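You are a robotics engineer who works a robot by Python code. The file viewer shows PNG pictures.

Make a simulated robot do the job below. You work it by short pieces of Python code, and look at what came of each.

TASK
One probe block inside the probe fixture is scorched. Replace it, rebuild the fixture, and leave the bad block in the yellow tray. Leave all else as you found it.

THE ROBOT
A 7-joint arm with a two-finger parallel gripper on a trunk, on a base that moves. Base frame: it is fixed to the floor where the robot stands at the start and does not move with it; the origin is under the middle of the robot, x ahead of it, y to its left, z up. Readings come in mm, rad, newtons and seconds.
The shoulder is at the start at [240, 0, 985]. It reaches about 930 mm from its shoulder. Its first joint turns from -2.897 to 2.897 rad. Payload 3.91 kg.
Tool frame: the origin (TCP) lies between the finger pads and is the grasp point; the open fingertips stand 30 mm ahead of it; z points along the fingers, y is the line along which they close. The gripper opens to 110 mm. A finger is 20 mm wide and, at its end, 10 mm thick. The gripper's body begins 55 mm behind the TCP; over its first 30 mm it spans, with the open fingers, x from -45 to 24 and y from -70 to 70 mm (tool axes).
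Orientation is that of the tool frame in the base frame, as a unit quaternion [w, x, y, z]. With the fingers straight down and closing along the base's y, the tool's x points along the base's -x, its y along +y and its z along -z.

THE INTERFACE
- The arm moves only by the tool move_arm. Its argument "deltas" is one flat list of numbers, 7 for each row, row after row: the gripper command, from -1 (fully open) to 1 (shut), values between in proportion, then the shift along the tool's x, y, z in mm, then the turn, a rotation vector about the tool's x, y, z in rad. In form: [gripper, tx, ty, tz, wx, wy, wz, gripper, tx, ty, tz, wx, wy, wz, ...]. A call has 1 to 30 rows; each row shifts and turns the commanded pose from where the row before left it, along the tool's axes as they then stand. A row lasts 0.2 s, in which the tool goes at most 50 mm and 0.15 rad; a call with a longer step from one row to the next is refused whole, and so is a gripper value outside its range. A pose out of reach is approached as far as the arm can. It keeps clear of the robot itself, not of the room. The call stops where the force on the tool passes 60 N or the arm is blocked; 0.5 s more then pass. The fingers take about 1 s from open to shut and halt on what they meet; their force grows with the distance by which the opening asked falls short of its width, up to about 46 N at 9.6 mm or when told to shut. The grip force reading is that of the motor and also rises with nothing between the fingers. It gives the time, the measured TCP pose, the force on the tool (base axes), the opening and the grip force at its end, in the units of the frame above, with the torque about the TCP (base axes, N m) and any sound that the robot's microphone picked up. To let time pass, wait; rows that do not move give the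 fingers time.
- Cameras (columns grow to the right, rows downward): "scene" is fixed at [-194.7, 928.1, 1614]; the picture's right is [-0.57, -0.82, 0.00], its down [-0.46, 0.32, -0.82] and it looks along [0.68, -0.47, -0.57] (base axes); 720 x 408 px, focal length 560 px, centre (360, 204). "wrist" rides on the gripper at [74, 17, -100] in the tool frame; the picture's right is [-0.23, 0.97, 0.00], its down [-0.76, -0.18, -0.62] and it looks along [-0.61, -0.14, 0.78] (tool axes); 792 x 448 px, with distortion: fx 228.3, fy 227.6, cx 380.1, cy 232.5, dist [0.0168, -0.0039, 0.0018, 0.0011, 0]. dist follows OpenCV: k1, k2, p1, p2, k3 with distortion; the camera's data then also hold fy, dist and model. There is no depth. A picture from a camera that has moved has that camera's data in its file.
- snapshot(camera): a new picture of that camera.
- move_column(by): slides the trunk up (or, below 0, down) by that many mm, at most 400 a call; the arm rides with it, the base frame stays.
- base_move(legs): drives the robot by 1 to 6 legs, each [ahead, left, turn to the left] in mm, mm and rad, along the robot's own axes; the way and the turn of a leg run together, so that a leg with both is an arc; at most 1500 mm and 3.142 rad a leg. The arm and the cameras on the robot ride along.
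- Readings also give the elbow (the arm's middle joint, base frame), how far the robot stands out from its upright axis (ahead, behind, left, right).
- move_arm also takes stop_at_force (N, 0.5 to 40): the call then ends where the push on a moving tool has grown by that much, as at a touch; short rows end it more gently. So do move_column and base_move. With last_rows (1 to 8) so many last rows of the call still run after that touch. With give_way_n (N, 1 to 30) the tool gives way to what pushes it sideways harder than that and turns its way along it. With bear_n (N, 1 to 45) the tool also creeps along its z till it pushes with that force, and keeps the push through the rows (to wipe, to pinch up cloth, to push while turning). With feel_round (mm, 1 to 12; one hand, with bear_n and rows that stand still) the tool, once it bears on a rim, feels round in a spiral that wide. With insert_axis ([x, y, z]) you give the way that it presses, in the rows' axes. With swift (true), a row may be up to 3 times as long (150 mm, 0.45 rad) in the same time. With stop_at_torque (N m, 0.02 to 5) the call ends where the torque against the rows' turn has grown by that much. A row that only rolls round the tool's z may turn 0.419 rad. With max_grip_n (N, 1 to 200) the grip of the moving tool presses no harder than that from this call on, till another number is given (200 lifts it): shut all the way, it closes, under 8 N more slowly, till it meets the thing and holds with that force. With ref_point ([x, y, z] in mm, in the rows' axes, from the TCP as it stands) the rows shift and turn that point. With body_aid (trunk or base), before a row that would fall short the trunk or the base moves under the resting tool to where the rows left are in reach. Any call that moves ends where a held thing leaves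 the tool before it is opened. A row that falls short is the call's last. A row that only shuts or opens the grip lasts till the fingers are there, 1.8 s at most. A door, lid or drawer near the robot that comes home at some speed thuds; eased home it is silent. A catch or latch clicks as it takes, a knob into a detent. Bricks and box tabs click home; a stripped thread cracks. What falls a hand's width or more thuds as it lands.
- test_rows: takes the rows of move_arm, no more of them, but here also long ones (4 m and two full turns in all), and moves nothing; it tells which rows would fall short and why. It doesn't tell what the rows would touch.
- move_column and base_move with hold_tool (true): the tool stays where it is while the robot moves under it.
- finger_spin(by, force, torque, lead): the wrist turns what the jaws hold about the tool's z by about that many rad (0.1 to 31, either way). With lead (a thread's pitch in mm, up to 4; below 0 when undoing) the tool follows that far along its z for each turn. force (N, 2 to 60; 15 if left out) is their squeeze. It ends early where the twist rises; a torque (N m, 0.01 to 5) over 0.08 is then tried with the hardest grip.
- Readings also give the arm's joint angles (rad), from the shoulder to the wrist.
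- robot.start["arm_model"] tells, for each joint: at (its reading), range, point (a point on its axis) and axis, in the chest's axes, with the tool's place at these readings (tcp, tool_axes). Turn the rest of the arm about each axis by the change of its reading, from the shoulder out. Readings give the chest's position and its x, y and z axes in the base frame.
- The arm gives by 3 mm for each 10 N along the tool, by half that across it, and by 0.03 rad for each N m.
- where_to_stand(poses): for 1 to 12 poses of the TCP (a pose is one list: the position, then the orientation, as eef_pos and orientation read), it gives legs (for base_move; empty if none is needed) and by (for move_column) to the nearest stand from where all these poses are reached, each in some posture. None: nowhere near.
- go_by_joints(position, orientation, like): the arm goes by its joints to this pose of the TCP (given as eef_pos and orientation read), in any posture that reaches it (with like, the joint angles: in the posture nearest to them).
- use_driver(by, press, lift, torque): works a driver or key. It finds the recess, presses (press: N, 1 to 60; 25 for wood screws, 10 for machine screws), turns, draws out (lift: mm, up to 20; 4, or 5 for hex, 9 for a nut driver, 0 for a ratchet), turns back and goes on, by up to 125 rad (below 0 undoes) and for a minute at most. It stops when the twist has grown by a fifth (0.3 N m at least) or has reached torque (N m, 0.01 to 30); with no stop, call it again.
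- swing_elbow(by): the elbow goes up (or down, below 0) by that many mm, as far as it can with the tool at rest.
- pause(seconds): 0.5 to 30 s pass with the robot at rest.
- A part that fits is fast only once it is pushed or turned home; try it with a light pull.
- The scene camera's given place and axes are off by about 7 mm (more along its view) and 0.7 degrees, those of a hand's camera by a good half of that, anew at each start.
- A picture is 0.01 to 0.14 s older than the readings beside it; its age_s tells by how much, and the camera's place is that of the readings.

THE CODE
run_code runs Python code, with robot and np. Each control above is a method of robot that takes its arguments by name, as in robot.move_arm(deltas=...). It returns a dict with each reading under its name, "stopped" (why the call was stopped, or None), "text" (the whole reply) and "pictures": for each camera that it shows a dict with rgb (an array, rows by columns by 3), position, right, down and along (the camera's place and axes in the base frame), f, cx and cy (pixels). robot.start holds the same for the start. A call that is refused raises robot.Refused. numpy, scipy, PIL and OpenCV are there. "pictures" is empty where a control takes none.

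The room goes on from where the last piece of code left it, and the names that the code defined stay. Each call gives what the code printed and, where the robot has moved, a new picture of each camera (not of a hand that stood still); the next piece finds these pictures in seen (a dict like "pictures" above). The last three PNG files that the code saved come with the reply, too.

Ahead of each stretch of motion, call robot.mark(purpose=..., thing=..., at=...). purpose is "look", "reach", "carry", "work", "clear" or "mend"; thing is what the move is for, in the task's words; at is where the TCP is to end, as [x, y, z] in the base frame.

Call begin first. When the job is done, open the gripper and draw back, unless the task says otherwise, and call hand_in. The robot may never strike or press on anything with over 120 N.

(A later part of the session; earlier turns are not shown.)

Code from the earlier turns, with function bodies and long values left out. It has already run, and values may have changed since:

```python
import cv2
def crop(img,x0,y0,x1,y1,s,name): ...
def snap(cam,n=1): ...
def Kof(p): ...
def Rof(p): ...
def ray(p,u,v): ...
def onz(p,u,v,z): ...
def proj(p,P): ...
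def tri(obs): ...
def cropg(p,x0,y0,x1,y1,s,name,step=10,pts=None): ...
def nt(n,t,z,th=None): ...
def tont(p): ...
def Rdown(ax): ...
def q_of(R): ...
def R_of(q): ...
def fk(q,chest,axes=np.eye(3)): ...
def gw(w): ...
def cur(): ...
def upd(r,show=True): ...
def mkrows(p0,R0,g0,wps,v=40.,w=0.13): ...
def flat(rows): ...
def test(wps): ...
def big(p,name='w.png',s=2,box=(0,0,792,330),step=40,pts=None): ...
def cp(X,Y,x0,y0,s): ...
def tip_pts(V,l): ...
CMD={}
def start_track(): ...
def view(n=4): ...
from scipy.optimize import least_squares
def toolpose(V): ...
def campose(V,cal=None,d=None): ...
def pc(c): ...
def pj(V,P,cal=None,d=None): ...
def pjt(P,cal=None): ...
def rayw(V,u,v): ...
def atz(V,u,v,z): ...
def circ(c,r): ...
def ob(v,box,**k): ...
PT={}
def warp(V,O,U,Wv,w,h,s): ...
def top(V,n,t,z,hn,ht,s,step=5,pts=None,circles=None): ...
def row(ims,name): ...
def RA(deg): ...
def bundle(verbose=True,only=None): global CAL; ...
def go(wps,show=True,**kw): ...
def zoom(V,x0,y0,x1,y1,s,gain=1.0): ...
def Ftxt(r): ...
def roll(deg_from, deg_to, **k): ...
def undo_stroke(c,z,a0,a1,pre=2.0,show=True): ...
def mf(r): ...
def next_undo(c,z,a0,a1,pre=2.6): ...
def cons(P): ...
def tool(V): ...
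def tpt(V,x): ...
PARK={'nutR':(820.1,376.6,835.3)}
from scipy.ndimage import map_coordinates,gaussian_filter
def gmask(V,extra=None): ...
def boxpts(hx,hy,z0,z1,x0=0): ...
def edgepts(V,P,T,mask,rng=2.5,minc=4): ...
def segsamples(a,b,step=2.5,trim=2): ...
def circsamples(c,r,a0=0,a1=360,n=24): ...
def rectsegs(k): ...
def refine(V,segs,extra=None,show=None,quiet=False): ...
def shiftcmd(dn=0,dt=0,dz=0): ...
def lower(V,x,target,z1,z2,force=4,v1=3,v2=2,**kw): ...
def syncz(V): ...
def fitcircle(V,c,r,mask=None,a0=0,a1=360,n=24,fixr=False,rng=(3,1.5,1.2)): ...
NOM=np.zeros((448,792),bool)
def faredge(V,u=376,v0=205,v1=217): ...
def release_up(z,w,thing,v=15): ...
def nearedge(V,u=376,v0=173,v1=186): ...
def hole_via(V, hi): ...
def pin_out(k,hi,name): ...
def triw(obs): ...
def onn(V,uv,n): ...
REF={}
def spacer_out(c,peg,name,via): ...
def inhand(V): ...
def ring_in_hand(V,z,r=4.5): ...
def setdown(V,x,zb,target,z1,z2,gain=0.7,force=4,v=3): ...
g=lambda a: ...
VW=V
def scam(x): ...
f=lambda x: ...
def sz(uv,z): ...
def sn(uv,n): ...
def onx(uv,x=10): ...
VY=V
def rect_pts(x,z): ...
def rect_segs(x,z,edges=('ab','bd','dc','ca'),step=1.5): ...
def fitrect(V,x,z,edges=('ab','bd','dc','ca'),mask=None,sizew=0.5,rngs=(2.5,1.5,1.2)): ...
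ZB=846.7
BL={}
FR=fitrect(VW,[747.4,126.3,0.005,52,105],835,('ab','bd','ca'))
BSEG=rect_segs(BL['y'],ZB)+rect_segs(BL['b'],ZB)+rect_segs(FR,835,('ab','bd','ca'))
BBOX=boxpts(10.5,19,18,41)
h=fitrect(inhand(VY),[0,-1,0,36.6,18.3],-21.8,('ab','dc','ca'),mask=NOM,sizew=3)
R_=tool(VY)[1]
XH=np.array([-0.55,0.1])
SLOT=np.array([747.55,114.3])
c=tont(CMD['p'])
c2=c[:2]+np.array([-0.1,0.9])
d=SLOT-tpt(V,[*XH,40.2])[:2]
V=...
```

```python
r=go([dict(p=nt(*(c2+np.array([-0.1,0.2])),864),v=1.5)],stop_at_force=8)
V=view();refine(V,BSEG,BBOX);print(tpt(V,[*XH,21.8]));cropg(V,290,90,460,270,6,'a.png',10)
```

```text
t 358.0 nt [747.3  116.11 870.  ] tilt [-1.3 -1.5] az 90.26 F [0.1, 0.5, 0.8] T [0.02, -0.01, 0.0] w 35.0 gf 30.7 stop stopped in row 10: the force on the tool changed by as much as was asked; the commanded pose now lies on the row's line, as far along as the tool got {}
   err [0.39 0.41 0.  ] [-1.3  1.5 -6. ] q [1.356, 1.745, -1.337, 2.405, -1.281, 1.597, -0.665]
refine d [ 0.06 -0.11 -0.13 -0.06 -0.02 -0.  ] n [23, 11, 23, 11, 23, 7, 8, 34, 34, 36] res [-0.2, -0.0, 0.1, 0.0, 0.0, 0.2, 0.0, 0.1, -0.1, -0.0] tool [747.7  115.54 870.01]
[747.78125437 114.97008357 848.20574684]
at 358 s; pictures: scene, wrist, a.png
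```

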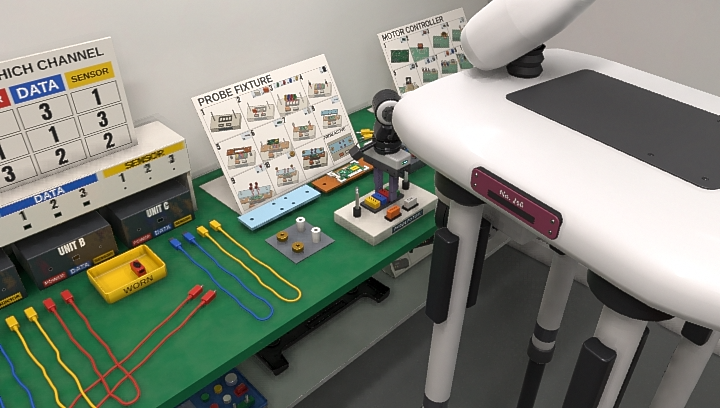

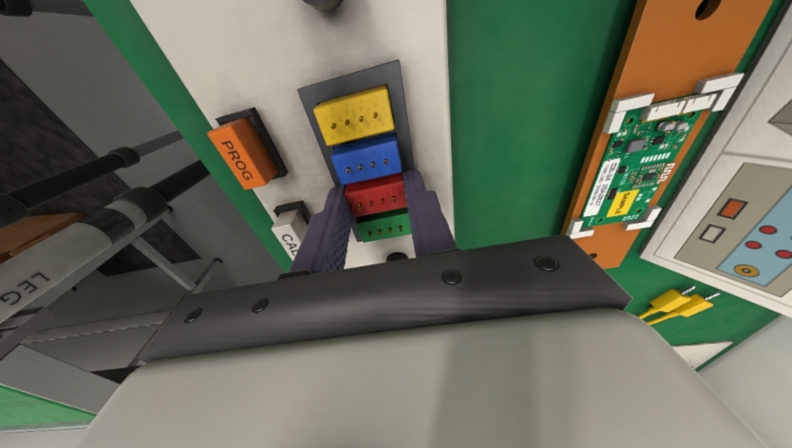

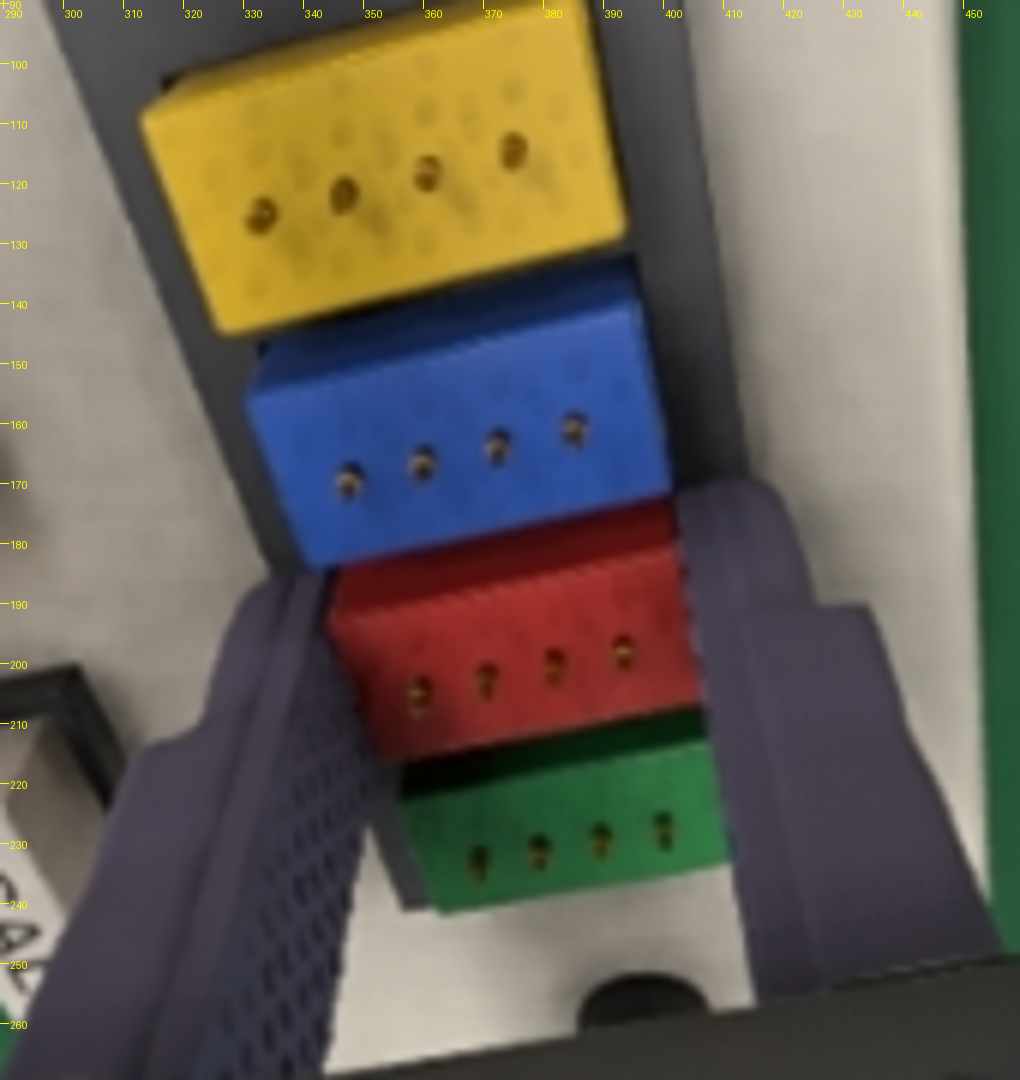

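```python
c=tont(CMD['p'])
r=go([dict(p=nt(c[0],c[1]-0.4,c[2]-8),v=1.0)],stop_at_force=20)
V=view();refine(V,BSEG,BBOX);print(tpt(V,[*XH,21.8]));cropg(V,290,90,460,270,6,'a.png',10)
print(fitrect(inhand(V),[0,-1,0,36.6,18.3],-21.8,('ab','dc','ca'),mask=NOM,sizew=3).round(2))
```

```text
t 360.6 nt [747.2  116.12 870.  ] tilt [-1.3 -1.5] az 90.26 F [-0.2, 0.0, 2.8] T [0.01, 0.01, -0.01] w 35.0 gf 30.8 stop stopped in row 9: the force on the tool changed by as much as was asked; the commanded pose now lies on the row's line, as far along as the tool got {}
   err [ 0.29  0.42 -0.02] [-1.3  1.5 -6. ] q [1.356, 1.745, -1.337, 2.405, -1.281, 1.597, -0.665]
refine d [ 0.06 -0.12 -0.12 -0.06 -0.03 -0.01] n [23, 11, 23, 11, 23, 7, 8, 34, 34, 36] res [-0.1, 0.0, 0.1, 0.0, 0.0, 0.2, 0.1, 0.1, -0.1, -0.0] tool [747.6  115.55 869.95]
[747.68605149 114.98199249 848.15528155]
[ 0.6  -0.71  0.   36.6  18.19]
at 361 s; pictures: scene, wrist, a.png
```

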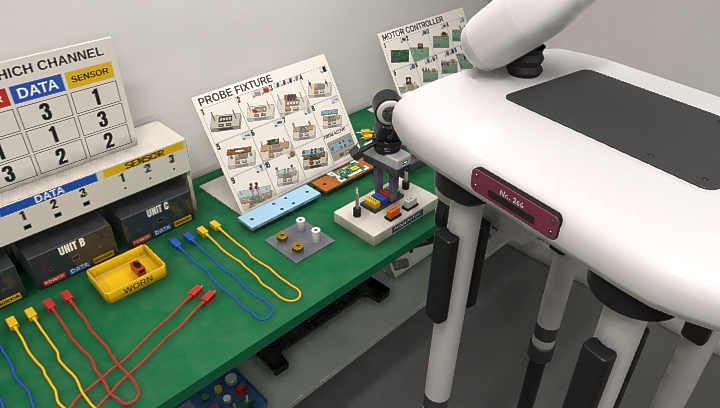

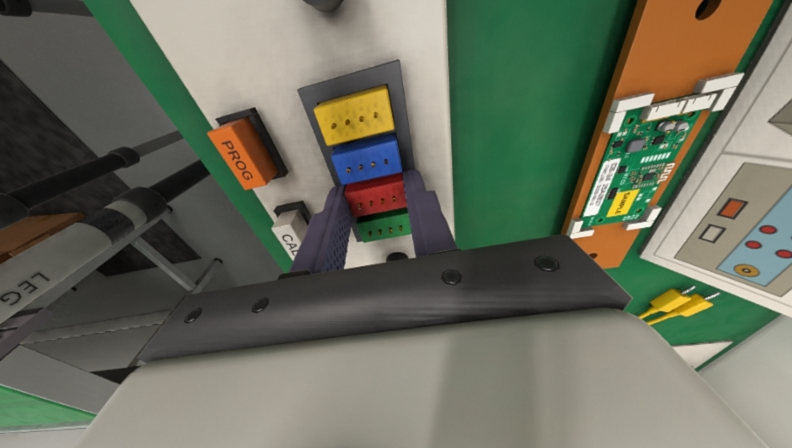

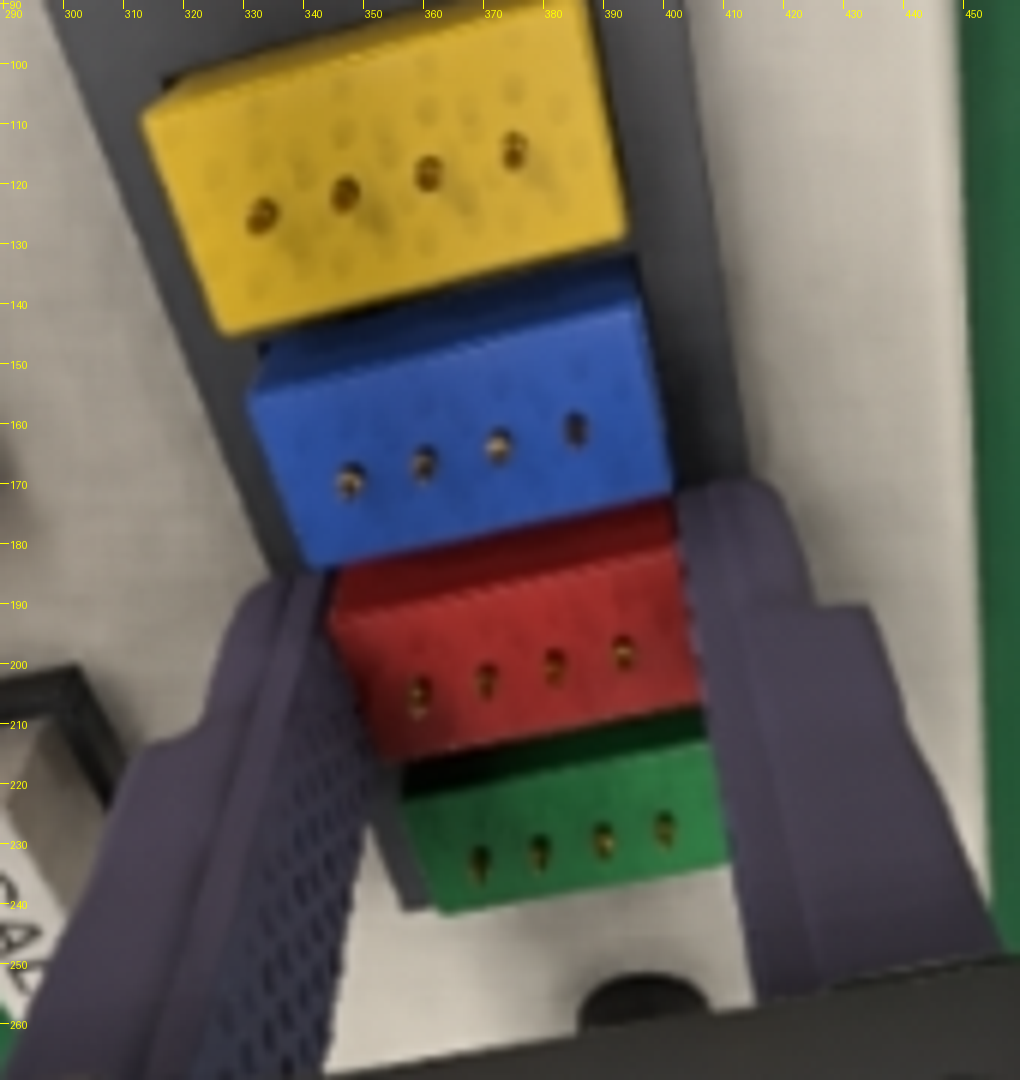

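```python
c=tont(CMD['p'])
r=go([dict(p=nt(c[0],c[1],c[2]+2.8),v=0.7),dict(n=2)],stop_at_force=3.5)
V=view();refine(V,BSEG,BBOX);print(tpt(V,[*XH,23.2]))
print(fitrect(inhand(V),[0,-1,0,36.6,18.3],-21.8,('ab','dc','ca'),mask=NOM,sizew=3).round(2))
```

```text
t 361.9 nt [748.48 115.3  870.6 ] tilt [-1.3 -1.5] az 90.26 F [0.3, -0.1, -0.4] T [0.05, 0.01, 0.04] w 35.0 gf 30.3 stop None {}
   err [ 1.57 -0.4  -2.22] [-1.3  1.5 -6. ] q [1.356, 1.747, -1.335, 2.405, -1.278, 1.597, -0.665]
   >> {'mean force: [0.3, 0.37, -0.62]'}
refine d [ 0.13  0.2   0.03 -0.03 -0.03 -0.09] n [23, 11, 23, 11, 23, 7, 8, 34, 35, 36] res [-0.2, -0.1, 0.1, 0.0, 0.0, 0.2, -0.0, 0.1, -0.2, -0.0] tool [747.59 115.56 871.01]
[747.65936964 114.97275473 847.8106059 ]
[ 0.54 -0.71  0.   36.6  18.25]
at 362 s; pictures: scene, wrist
```

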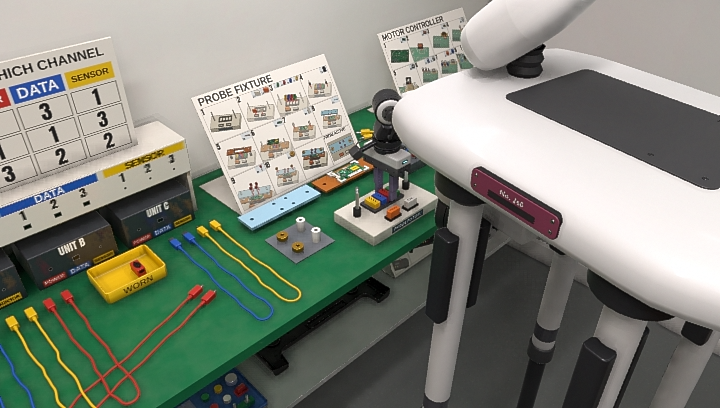

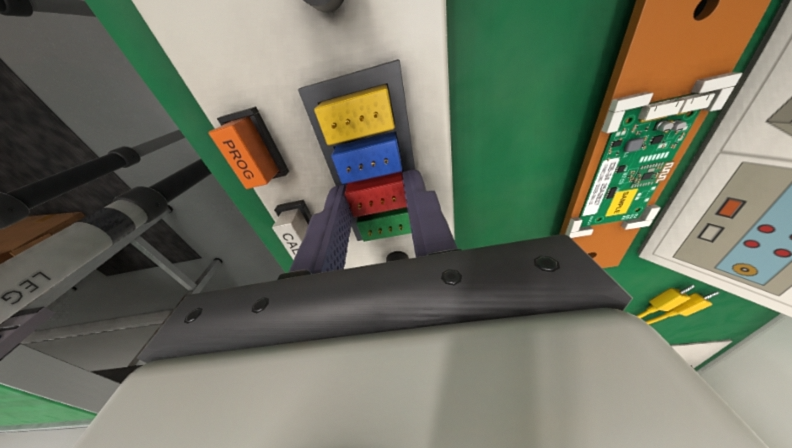

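```python
def shift_img(A,B,box,mask=None):
    x0,y0,x1,y1=box
    a=cv2.GaussianBlur(A['rgb'][...,0].astype(np.float32),(0,0),0.7);b=cv2.GaussianBlur(B['rgb'][...,0].astype(np.float32),(0,0),0.7)
    Y,X=np.mgrid[y0:y1,x0:x1]
    def res(p):
        w=map_coordinates(b,[Y+p[1],X+p[0]],order=3);return (p[2]*w+p[3]+p[4]*(X-X.mean())+p[5]*(Y-Y.mean())-a[y0:y1,x0:x1]).ravel()
    return least_squares(res,[0,0,1,0,0,0],loss='soft_l1',f_scale=3).x[:2].round(3)
print('old block, gripped -> pulled',shift_img(REF['blk0'],REF['blk1'],(350,187,400,209)))
print('spare, hover -> after presses',shift_img(VY,V,(350,187,400,209)))
print('spare, bench -> hover',shift_img(REF['sp0'],VY,(350,187,400,209)))
for k in('blk0','blk1'): print(REF[k]['r']['text'])
```

```text
old block, gripped -> pulled [-0.018 -0.143]
spare, hover -> after presses [-0.001  0.261]
spare, bench -> hover [-0.03  -0.228]
t: 332.7
eef_pos: [717.9, 235.5, 867.0]
orientation: [0.001, 0.645, 0.764, 0.0]
ft_force: [-0.2, -1.1, 3.9]
mean force: [0.84, -0.09, 3.17]
ft_torque: [-0.01, 0.03, 0.03]
width: 34.7
grasp_force: 36.6
joint angles: [1.36, 1.731, -1.349, 2.41, -1.3, 1.595, -0.667]
elbow: [517.6, -62.9, 1051.9]
joints allow a turn about the tool's z of: [1.92, -2.269]
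trunk travel left (down, up): [-503.0, 179.0]
robot x, y, heading: [165.5, 271.3, 0.003]
stands out: [609.0, 340.0, 340.0, 407.0]
chest position: [307.9, 273.8, 988.2]
chest axes: [[1.0, 0.0014, 0.0001], [-0.0014, 1.0, 0.0], [-0.0001, 0.0, 1.0]]
t: 334.2
eef_pos: [719.5, 234.3, 878.2]
orientation: [0.001, 0.645, 0.764, 0.0]
ft_force: [-0.3, -0.1, -0.8]
ft_torque: [-0.01, 0.01, 0.01]
width: 34.7
grasp_force: 36.6
joint angles: [1.36, 1.742, -1.319, 2.4, -1.271, 1.609, -0.672]
elbow: [516.4, -62.7, 1058.0]
joints allow a turn about the tool's z of: [1.745, -2.443]
trunk travel left (down, up): [-503.0, 179.0]
robot x, y, heading: [165.5, 271.3, 0.003]
stands out: [610.0, 340.0, 340.0, 406.0]
chest position: [308.1, 273.8, 988.1]
chest axes: [[1.0, 0.0015, -0.0001], [-0.0015, 1.0, 0.0], [0.0001, 0.0, 1.0]]
at 362 s; pictures: none, as the robot has not moved
```

```python
c=tont(CMD['p'])
r=go([dict(p=nt(c[0],c[1],876),v=2),dict(p=nt(c[0],c[1],871),v=2.5),dict(p=nt(c[0],c[1],856),v=1.5)],stop_at_force=33)
V=view(2);refine(V,BSEG,BBOX)
c=tont(CMD['p'])
r=go([dict(p=nt(c[0],c[1],c[2]+2.8),v=0.7),dict(n=2)],stop_at_force=3)
V=view(2);refine(V,BSEG,BBOX)
```

```text
t 365.2 nt [747.4  115.48 869.2 ] tilt [ 1.5 -1.3] az 90.26 F [-0.2, -0.5, 3.2] T [-0.01, 0.01, 0.0] w 35.0 gf 30.5 stop stopped in row 14: the force on the tool changed by as much as was asked; the commanded pose now lies on the row's line, as far along as the tool got {}
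   err [ 0.49 -0.22  0.  ] [-1.5 -1.3 -6. ] q [1.356, 1.745, -1.339, 2.405, -1.283, 1.595, -0.665]
refine d [ 0.7   0.53 -0.07 -0.03 -0.04  0.01] n [23, 11, 23, 11, 23, 7, 8, 34, 34, 35] res [-0.2, 0.0, 0.0, 0.0, 0.0, 0.1, 0.0, 0.1, -0.2, -0.0] tool [747.98 115.5  869.39]
t 366.6 nt [746.64 117.03 871.6 ] tilt [ 0.2 -2.8] az 90.42 F [0.8, 0.2, -0.2] T [0.03, 0.0, 0.03] w 35.0 gf 30.9 stop None {}
   err [-0.27  1.32 -0.4 ] [-2.8  0.2 -3.2] q [1.356, 1.747, -1.335, 2.405, -1.278, 1.597, -0.667]
   >> {'mean force: [0.56, 0.56, -0.22]'}
refine d [ 0.86 -0.34 -0.34 -0.08 -0.03 -0.06] n [23, 11, 23, 11, 23, 7, 8, 34, 35, 36] res [-0.1, 0.0, 0.0, 0.0, -0.0, 0.0, 0.0, 0.2, -0.1, -0.0] tool [747.6  115.56 871.23]
at 367 s; pictures: scene, wrist
```

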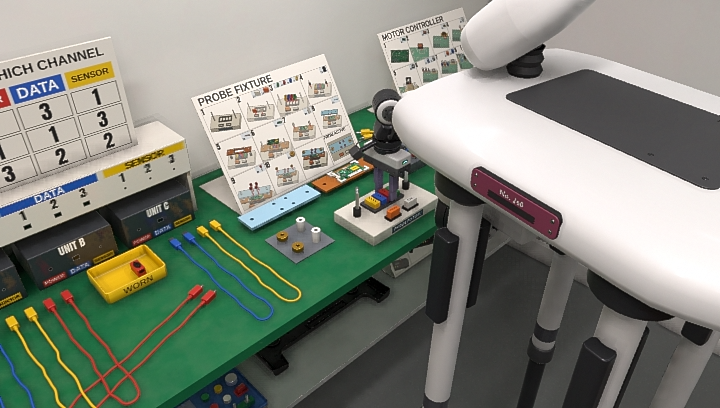

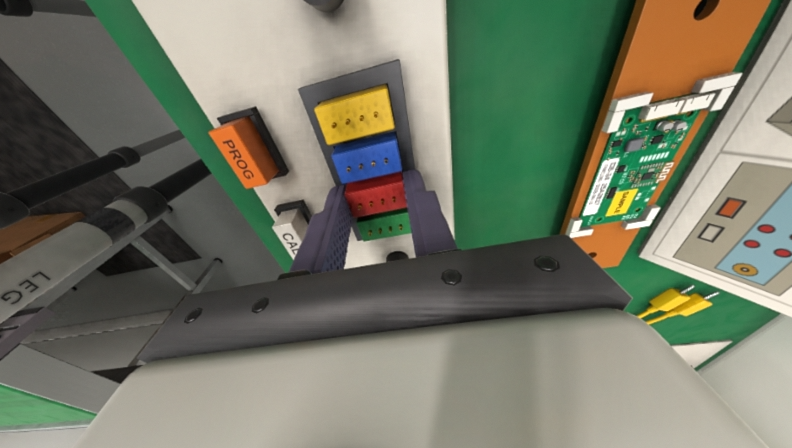

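```python
syncz(V);c=tont(CMD['p'])
r=go([dict(p=nt(c[0],c[1]-0.2,863),v=2)],stop_at_force=15)
V=view(2);refine(V,BSEG,BBOX);syncz(V)
release_up(892,47,'new probe block',v=12)
V=view();VZ=V;refine(V,BSEG,None)
print(fitrect(V,BL['r'],ZB,mask=NOM,sizew=0.1).round(2),BL['r'].round(2))
row([top(VW,747.5,126,ZB,30,52,7),top(V,747.5,126,ZB,30,52,7)],'a.png')
```

```text
t 368.4 nt [747.66 116.45 870.3 ] tilt [ 3.1 -2.6] az 90.42 F [-1.1, 0.2, 0.1] T [0.04, -0.04, 0.03] w 35.0 gf 30.2 stop stopped in row 5: the force on the tool changed by as much as was asked; the commanded pose now lies on the row's line, as far along as the tool got {}
   err [ 0.75  0.77 -0.02] [-3.  -2.6 -3.2] q [1.356, 1.745, -1.339, 2.407, -1.283, 1.595, -0.665]
refine d [ 0.55 -0.58 -0.46 -0.09 -0.04 -0.12] n [23, 11, 23, 11, 23, 7, 8, 34, 34, 35] res [-0.1, -0.0, 0.1, 0.1, -0.0, 0.1, -0.0, 0.2, -0.1, -0.0] tool [747.58 115.49 869.6 ]
refine d [ 0.18  0.72  0.29  0.01 -0.01 -0.12] n [23, 11, 23, 11, 23, 10, 23, 10, 34, 40, 69] res [-0.1, -0.2, 0.0, 0.0, -0.0, 0.0, -0.0, -0.0, 0.0, -0.0, -0.1] tool [746.62 115.73 891.7 ]
[7.4717e+02 1.1396e+02 1.0000e-02 3.6430e+01 1.8160e+01] [7.4753e+02 1.1426e+02 1.0000e-02 3.6480e+01 1.8240e+01]
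at 370 s; pictures: scene, wrist, a.png
```

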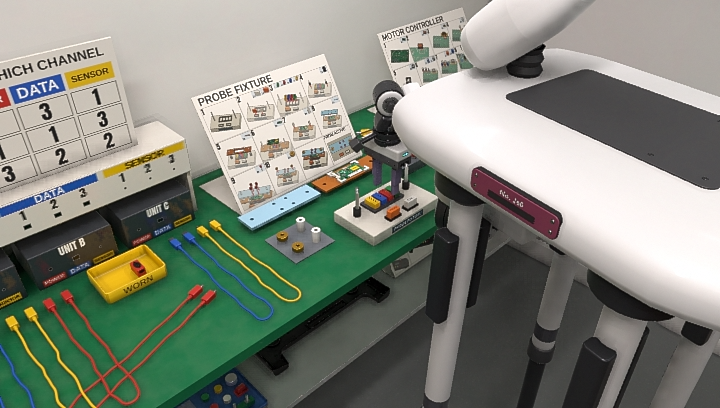

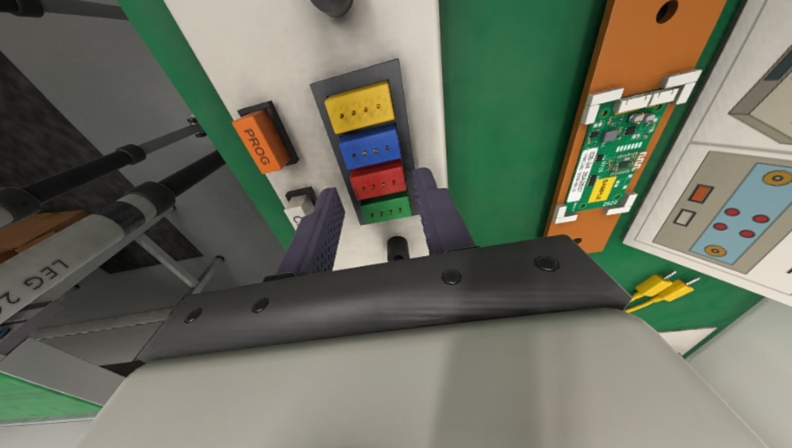

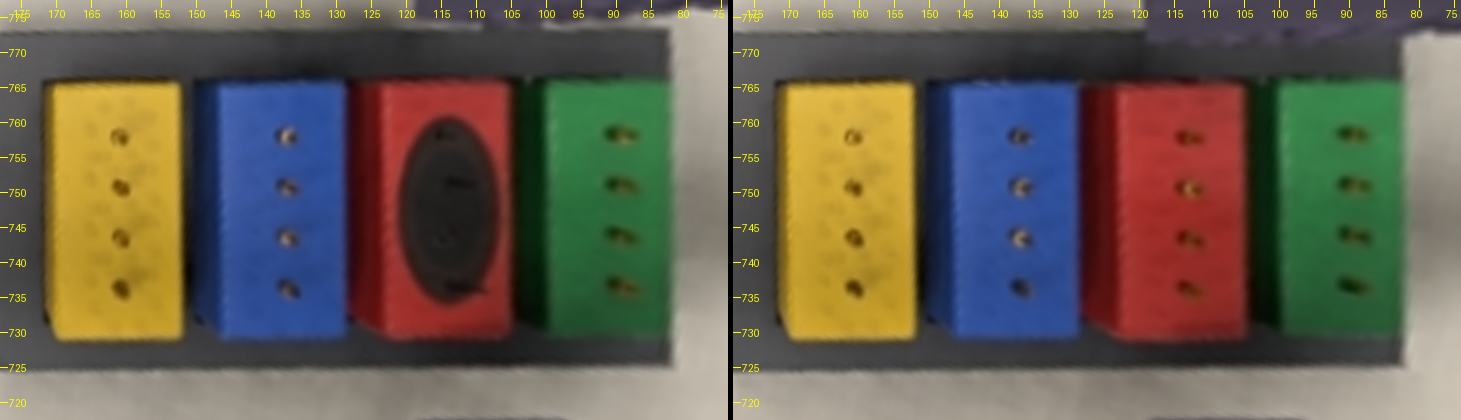

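```python
P=PARK['brown'];shiftcmd(0,0.3,0)
robot.mark(purpose='reach',thing='brown plate with the board',at=list(nt(*P)))
go([dict(p=nt(780,110,912),v=38,g=gw(66)),dict(p=nt(895,88,905),R=RA(90.7),v=40),dict(p=nt(P[0],P[1],880),v=20),dict(p=nt(P[0],P[1],856),v=12)])
V=view();big(V)
def plate_fit(V,z,c,W=58.4,t0=-40,t1=100,holeR=4.9,hole=None):
    """long edges and left hole of a plate whose top is at z; c=(n,t) rough middle"""
    out=[]
    for s in(-1,1):
        a=np.array([c[0]+s*W/2,c[1]+t0,z]);b=np.array([c[0]+s*W/2,c[1]+t1,z])
        for g in(3,1.5):
            Pp,T=segsamples(a,b,2);q,nn,ok=edgepts(V,Pp,T,gmask(V),g)
            X=np.array([atz(V,u,v,z) for u,v in q[ok]])
            k=least_squares(lambda y:X[:,0]-y[0]-y[1]*(X[:,1]-c[1]),[a[0],0],loss='soft_l1',f_scale=.1).x
            a[0]=k[0]+k[1]*t0;b[0]=k[0]+k[1]*t1
        out.append(k)
    h,r=fitcircle(V,[(out[0][0]+out[1][0])/2,c[1]+85.4,z] if hole is None else hole,holeR,gmask(V),rng=(4,2,1.5))
    return dict(n=(out[0][0]+out[1][0])/2,W=out[1][0]-out[0][0],yaw=-(out[0][1]+out[1][1])/2,taper=out[1][1]-out[0][1],hole=h,r=r)
def show(d): print({k:(np.round(v,4) if k in('yaw','taper') else np.round(v,2)) for k,v in d.items() if v is not None})
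show(plate_fit(V,816.3,P[:2],t0=55));print(tool(V)[0])
show(plate_fit(inhand(REF['brown1']),-21.8,[0,0],t0=55))
show(plate_fit(inhand(REF['blue1']),-19,[0,0],t0=-40))
row([zoom(REF[k],295,0,355,50,8) for k in('brown0','brown1','blue1')],'a.png')
```

```text
t 372.2 nt [920.48  80.95 854.3 ] tilt [ 0.2 -2.8] az 90.58 F [1.2, 0.7, 0.4] T [-0.01, -0.03, 0.03] w 65.9 gf 0.1 stop None {}
   err [ 0.31 -0.85 -1.7 ] [-2.8  0.2 -2.1] q [1.018, 1.73, -1.503, 1.833, -1.4, 1.597, -0.922]
{'n': np.float64(919.78), 'W': np.float64(58.12), 'yaw': np.float64(0.0061), 'taper': np.float64(0.0005), 'hole': array([919.22, 166.01, 816.3 ]), 'r': np.float64(4.92)}
[920.77219746  81.27631961 854.80034805]
{'n': np.float64(0.02), 'W': np.float64(58.59), 'yaw': np.float64(-0.0007), 'taper': np.float64(-0.0015), 'hole': array([  0.41,  84.56, -21.8 ]), 'r': np.float64(4.19)}
{'n': np.float64(-0.02), 'W': np.float64(57.94), 'yaw': np.float64(0.0038), 'taper': np.float64(-0.0006), 'hole': array([ -0.31,  85.12, -19.  ]), 'r': np.float64(4.74)}
at 372 s; pictures: scene, wrist, w.png, a.png
```

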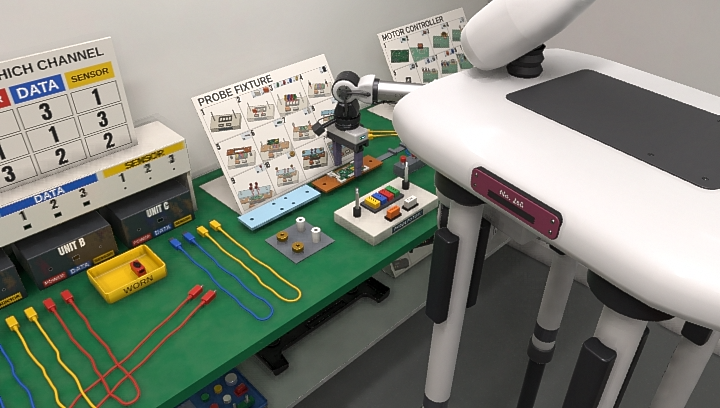

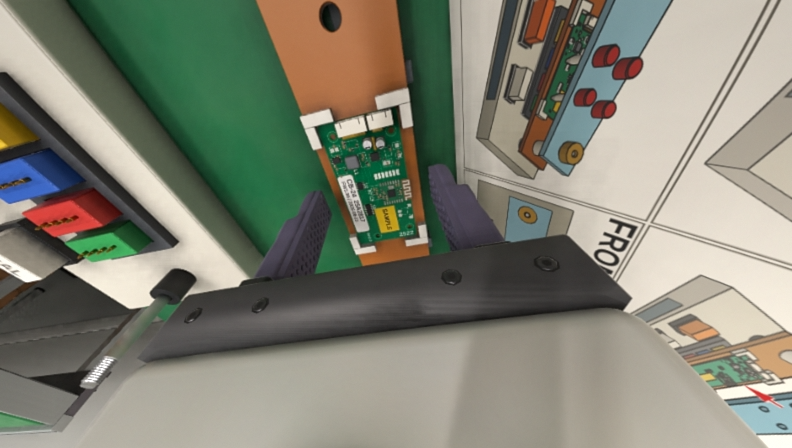

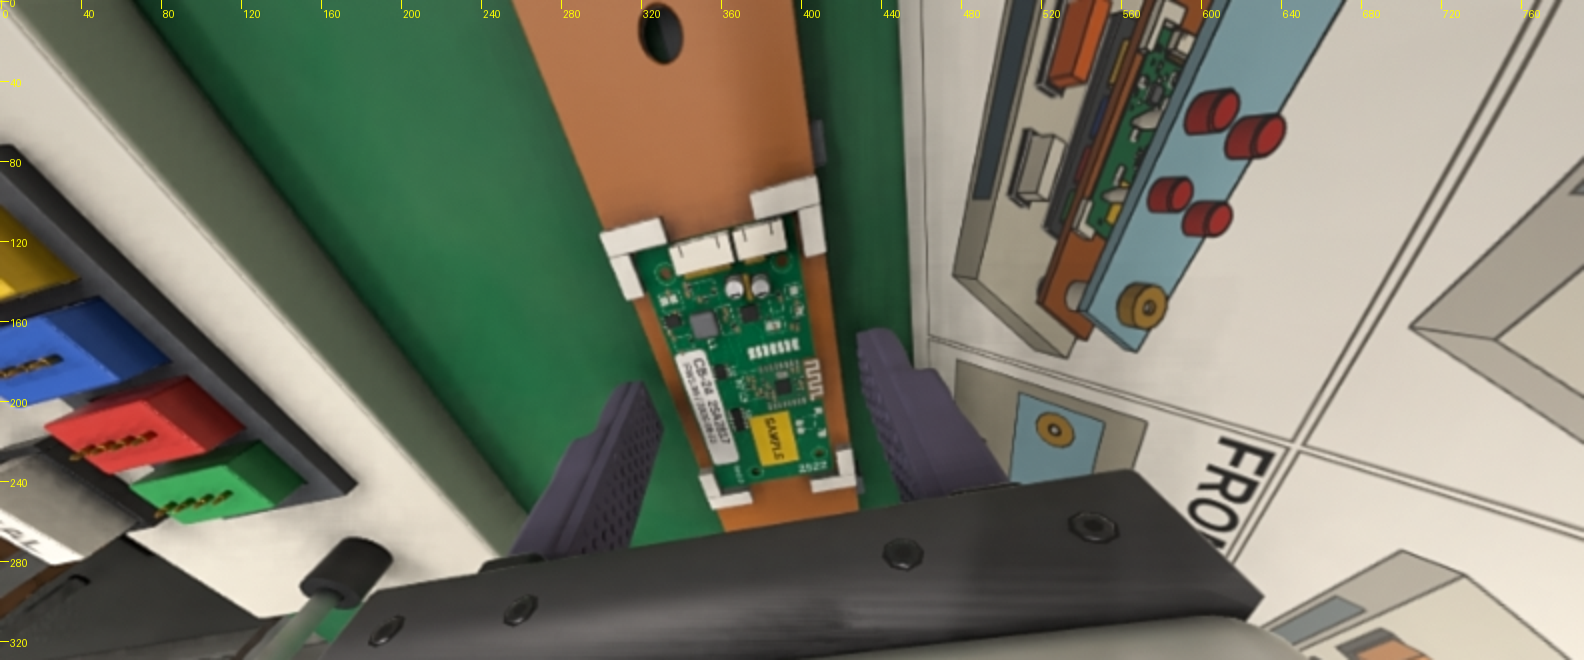

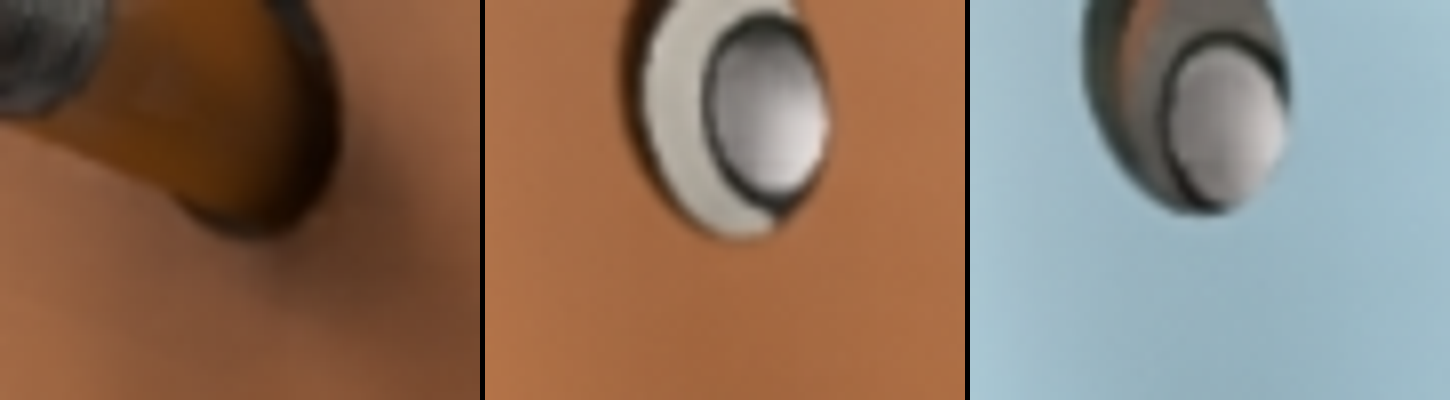

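```python
shiftcmd(0,0,-1.0)
c=tont(CMD['p'])[:2]+np.array([-0.7,-0.2])
r=go([dict(p=nt(*c,838.6),v=6)],stop_at_force=5);assert not r['stopped']
r=go([dict(g=1)],max_grip_n=30)
V=view();print(tool(V)[0]);ZH=tool(V)[0][2]-816.3
IH=plate_fit(inhand(V),-ZH,[0,0],t0=55);show(IH)
show(plate_fit(inhand(REF['brownP']),-22.0,[0,0],t0=55))
robot.mark(purpose='carry',thing='brown plate with the board onto the posts',at=list(nt(747.1,127.2,876)))
go([dict(p=nt(*c,862),v=12),dict(p=nt(905,86,905),v=23),dict(p=nt(850,100,943),v=27),dict(p=nt(775,120,951),v=27),dict(p=nt(747.0,127.2,948),v=15),dict(p=nt(747.0,127.2,938.5),v=5)])
V=view();big(V)
row([zoom(U,295,0,355,50,10) for U in(REF['brown1'],V)],'a.png')
```

```text
t 373.4 nt [920.65  80.11 836.8 ] tilt [0. 0.] az 90.58 F [-0.2, 0.3, 0.0] T [0.0, 0.02, 0.0] w 65.9 gf 0.1 stop None {}
   err [ 1.17 -1.49 -1.8 ] [-0.  -0.  -2.1] q [1.021, 1.709, -1.529, 1.843, -1.428, 1.574, -0.918]
t 374.4 nt [920.55  80.13 836.7 ] tilt [-1.3 -1.5] az 90.58 F [-0.4, 0.1, 0.0] T [0.0, 0.02, 0.02] w 57.3 gf 27.2 stop None {}
   err [ 1.07 -1.47 -1.9 ] [-1.3  1.5 -2.1] q [1.021, 1.709, -1.529, 1.843, -1.426, 1.574, -0.918]
   >> {'mean force: [0.06, 0.19, -0.03]'}
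[919.78081767  79.99346171 837.24183787]
{'n': np.float64(-0.33), 'W': np.float64(58.06), 'yaw': np.float64(-0.0066), 'taper': np.float64(0.0028), 'hole': array([  0.14,  85.39, -20.94]), 'r': np.float64(4.96)}
{'n': np.float64(-0.34), 'W': np.float64(58.53), 'yaw': np.float64(-0.0041), 'taper': np.float64(0.0005), 'hole': array([-3.000e-02,  8.468e+01, -2.200e+01]), 'r': np.float64(4.99)}
t 377.4 nt [746.4  127.81 938.  ] tilt [-1.  -4.3] az 90.58 F [0.0, -0.2, -0.3] T [0.02, -0.01, 0.01] w 57.3 gf 27.0 stop None {}
   err [-0.6   0.61 -0.5 ] [-4.1  1.7 -2.1] q [1.33, 1.827, -1.162, 2.339, -1.101, 1.672, -0.658]
at 377 s; pictures: scene, wrist, w.png, a.png
```

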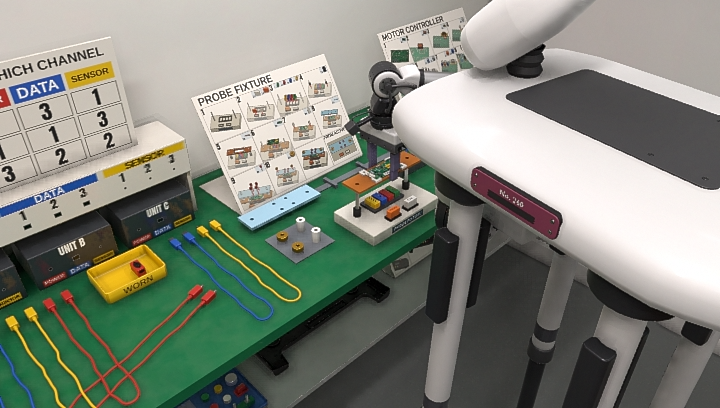

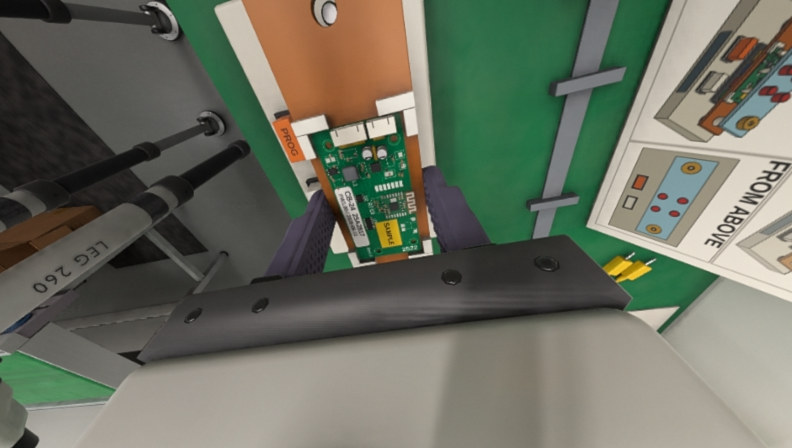

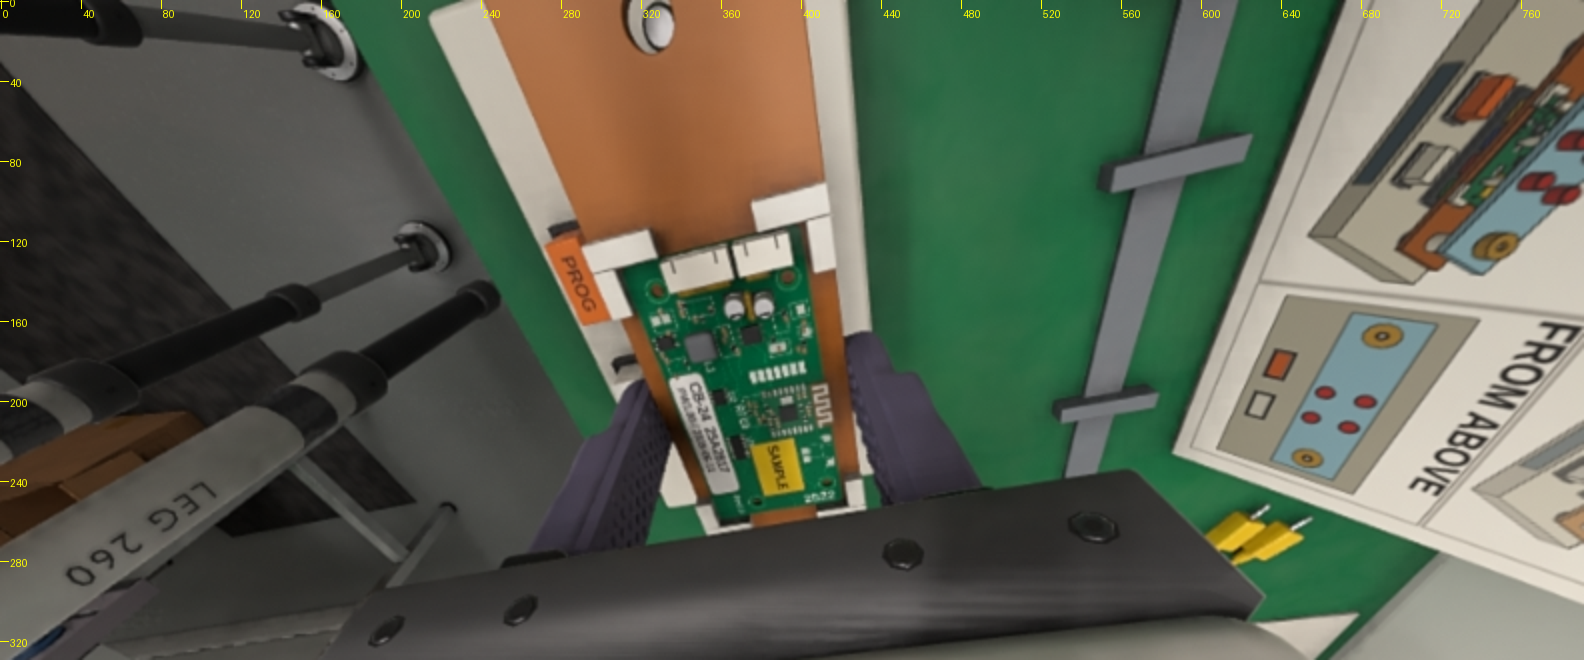

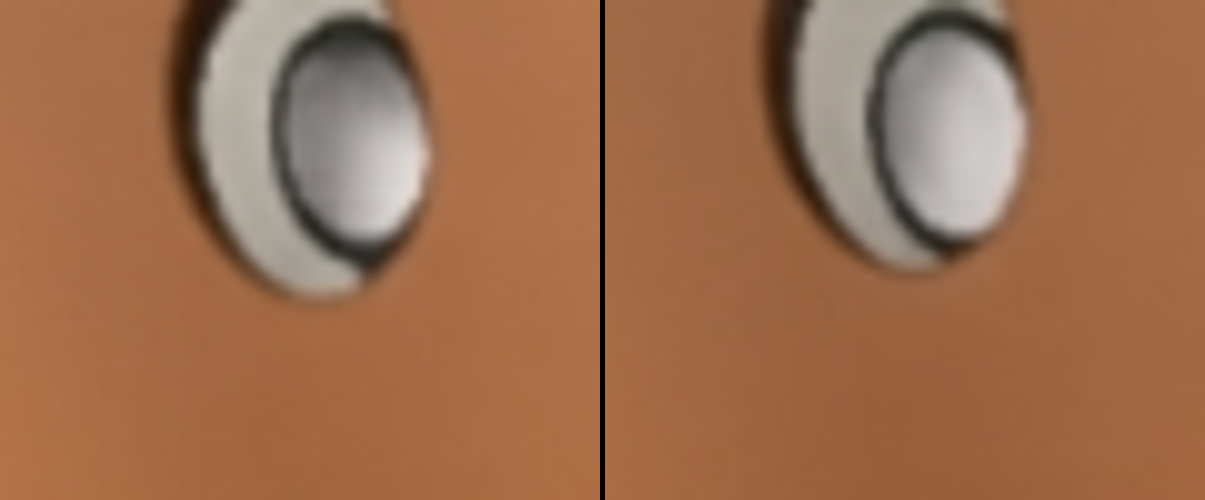

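```python
def fitseg(V,a,b,mask,rngs=(4,2,1.5)):
    a=np.array(a,float);b=np.array(b,float)
    for g in rngs:
        Pp,T=segsamples(a,b,2,0);q,nn,ok=edgepts(V,Pp,T,mask,g)
        X=np.array([atz(V,u,v,a[2]) for u,v in q[ok]]);u=T[0];w=np.array([-u[1],u[0],0]);s=(X-a)@u;e=(X-a)@w
        k=least_squares(lambda y:e-y[0]-y[1]*s,[0,0],loss='soft_l1',f_scale=.1).x;L=np.linalg.norm(b-a)
        a,b=a+w*k[0],b+w*(k[0]+k[1]*L)
    return a,b
PBOX=boxpts(107,30.5,12,28)
RAILS=rectsegs('r3')+rectsegs('r4')
def postL_seen(V):
    c,r=fitcircle(V,PT['postL'],3.3,gmask(V),60,300,20,fixr=True,rng=(3,1.5,1.2));return c
U=REF['brown1'];refine(U,RAILS,PBOX);m=gmask(U,PBOX)
e1=fitseg(U,[662,235,826.5],[663,150,826.5],m);e2=fitseg(U,[797,225,826.5],[797.5,110,826.5],m);e3=fitseg(U,[662,242,826.5],[680,242,826.5],m)
print(np.round([e1,e2,e3],1))
BASE=[segsamples(*e,2,0) for e in(e1,e2,e3)]
def plate_state(V,zh,hole):
    refine(V,RAILS+BASE,PBOX);R=tool(V)[1];yaw=np.arctan2(R[1,1],R[0,1])
    p=postL_seen(V);h=tpt(V,[hole[1],hole[0],zh+6])
    print('post seen',p.round(2),'hole',h.round(2),'d',(p-h)[:2].round(2),'yaw',round(yaw,4),'tilt',(R[:2,2]*1000).round(1))
    return (p-h)[:2],yaw
plate_state(U,22,[-0.03,84.68])
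U0=REF['brown0'];refine(U0,RAILS+BASE,PBOX);R=tool(U0)[1];print('on posts: yaw',np.arctan2(R[1,1],R[0,1]),tpt(U0,[84.68,-.03,25]),tpt(U0,[-86,0,25]))
d,yaw=plate_state(V,ZH,IH['hole'])
print(shift_img(U,V,(295,110,330,150)),shift_img(U,V,(385,92,415,130)),shift_img(U,V,(350,245,372,262)),shift_img(U,V,(408,238,430,252)))
row([top(W_,746.5,211,907.6,9,8,30,step=2,circles=[(*postL_seen(W_)[:2],3.3)]) for W_ in(U,V)],'a.png')
```

```text
refine d [-0.11  0.08 -0.04 -0.03  0.09  0.08] n [19, 3, 19, 3, 19, 3, 19, 3] res [-0.0, -0.0, 0.0, -0.1, 0.1, 0.1, 0.1, 0.2] tool [746.99 127.26 939.27]
[[[661.4 235.  826.5]
  [661.8 150.  826.5]]

 [[796.7 225.  826.5]
  [797.5 110.  826.5]]

 [[662.  240.9 826.5]
  [679.8 245.2 826.5]]]
refine d [-0.12  0.09 -0.03 -0.03  0.09  0.06] n [19, 3, 19, 3, 19, 3, 19, 3, 43, 52, 3] res [-0.0, -0.0, 0.0, -0.1, 0.1, 0.1, 0.1, 0.2, -0.0, -0.0, -0.1] tool [746.98 127.27 939.27]
post seen [746.44 212.33 907.6 ] hole [746.16 211.97 911.35] d [0.28 0.36] yaw 0.0097 tilt [0.9 0.9]
refine d [ 0.07  0.1  -1.2  -0.44 -1.5  -0.12] n [19, 3, 19, 3, 13, 3, 11, 38, 41] res [-0.1, 0.1, 0.0, 0.1, 0.2, 0.0, 0.0, -0.1, 0.2] tool [748.09 127.62 875.38]
on posts: yaw 0.010421584920222222 [747.21218402 212.3204692  850.47849098] [749.02115746  41.65016707 850.28129452]
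refine d [ 0.52  0.52 -1.01  0.12 -0.03  0.93] n [19, 3, 19, 3, 19, 3, 19, 3, 43, 51, 3] res [-0.1, -0.1, 0.0, -0.0, -0.0, 0.1, 0.2, 0.1, 0.0, 0.0, 0.1] tool [747.11 127.59 937.41]
post seen [746.74 212.79 907.6 ] hole [746.3  212.91 910.26] d [ 0.44 -0.12] yaw 0.0106 tilt [-1.4 -2.5]
[-0.883 -1.512] [-0.223 -1.72 ] [-0.582 -0.523] [0. 0.]
at 377 s; pictures: a.png
```

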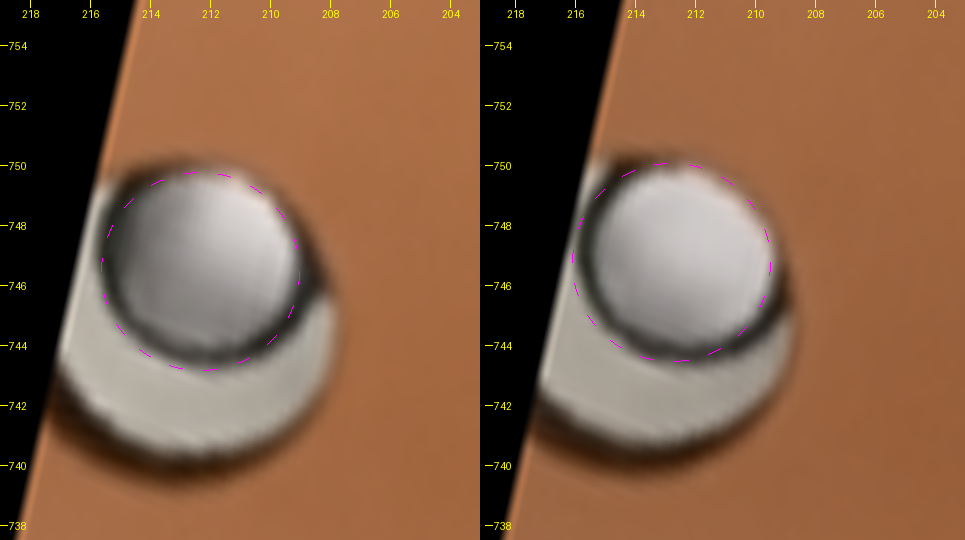

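```python
c=tont(CMD['p'])[:2]+np.array([0.3,-0.3])
r=go([dict(p=nt(*c,926),v=2.5),dict(p=nt(*c,869),v=4.5)],stop_at_force=7)
V=view();refine(V,RAILS+BASE,PBOX);big(V);print(tool(V)[0][2]-ZH)
```

```text
t 381.8 nt [747.57 125.69 874.5 ] tilt [ 0.2 -2.8] az 90.67 F [0.5, 0.9, 0.9] T [-0.06, 0.0, 0.02] w 57.3 gf 27.0 stop stopped in row 19: the force on the tool changed by as much as was asked; the commanded pose now lies on the row's line, as far along as the tool got {}
   err [ 0.27 -1.21  0.  ] [-2.8  0.2 -0.6] q [1.33, 1.761, -1.323, 2.409, -1.26, 1.592, -0.639]
refine d [-0.08  0.4   0.03 -0.01 -0.41 -0.04] n [19, 3, 19, 3, 14, 3, 11, 38, 41] res [-0.0, -0.1, 0.0, 0.1, 0.2, 0.1, 0.1, -0.1, 0.1] tool [747.64 126.15 874.97]
854.0317847106076
at 382 s; pictures: scene, wrist, w.png
```

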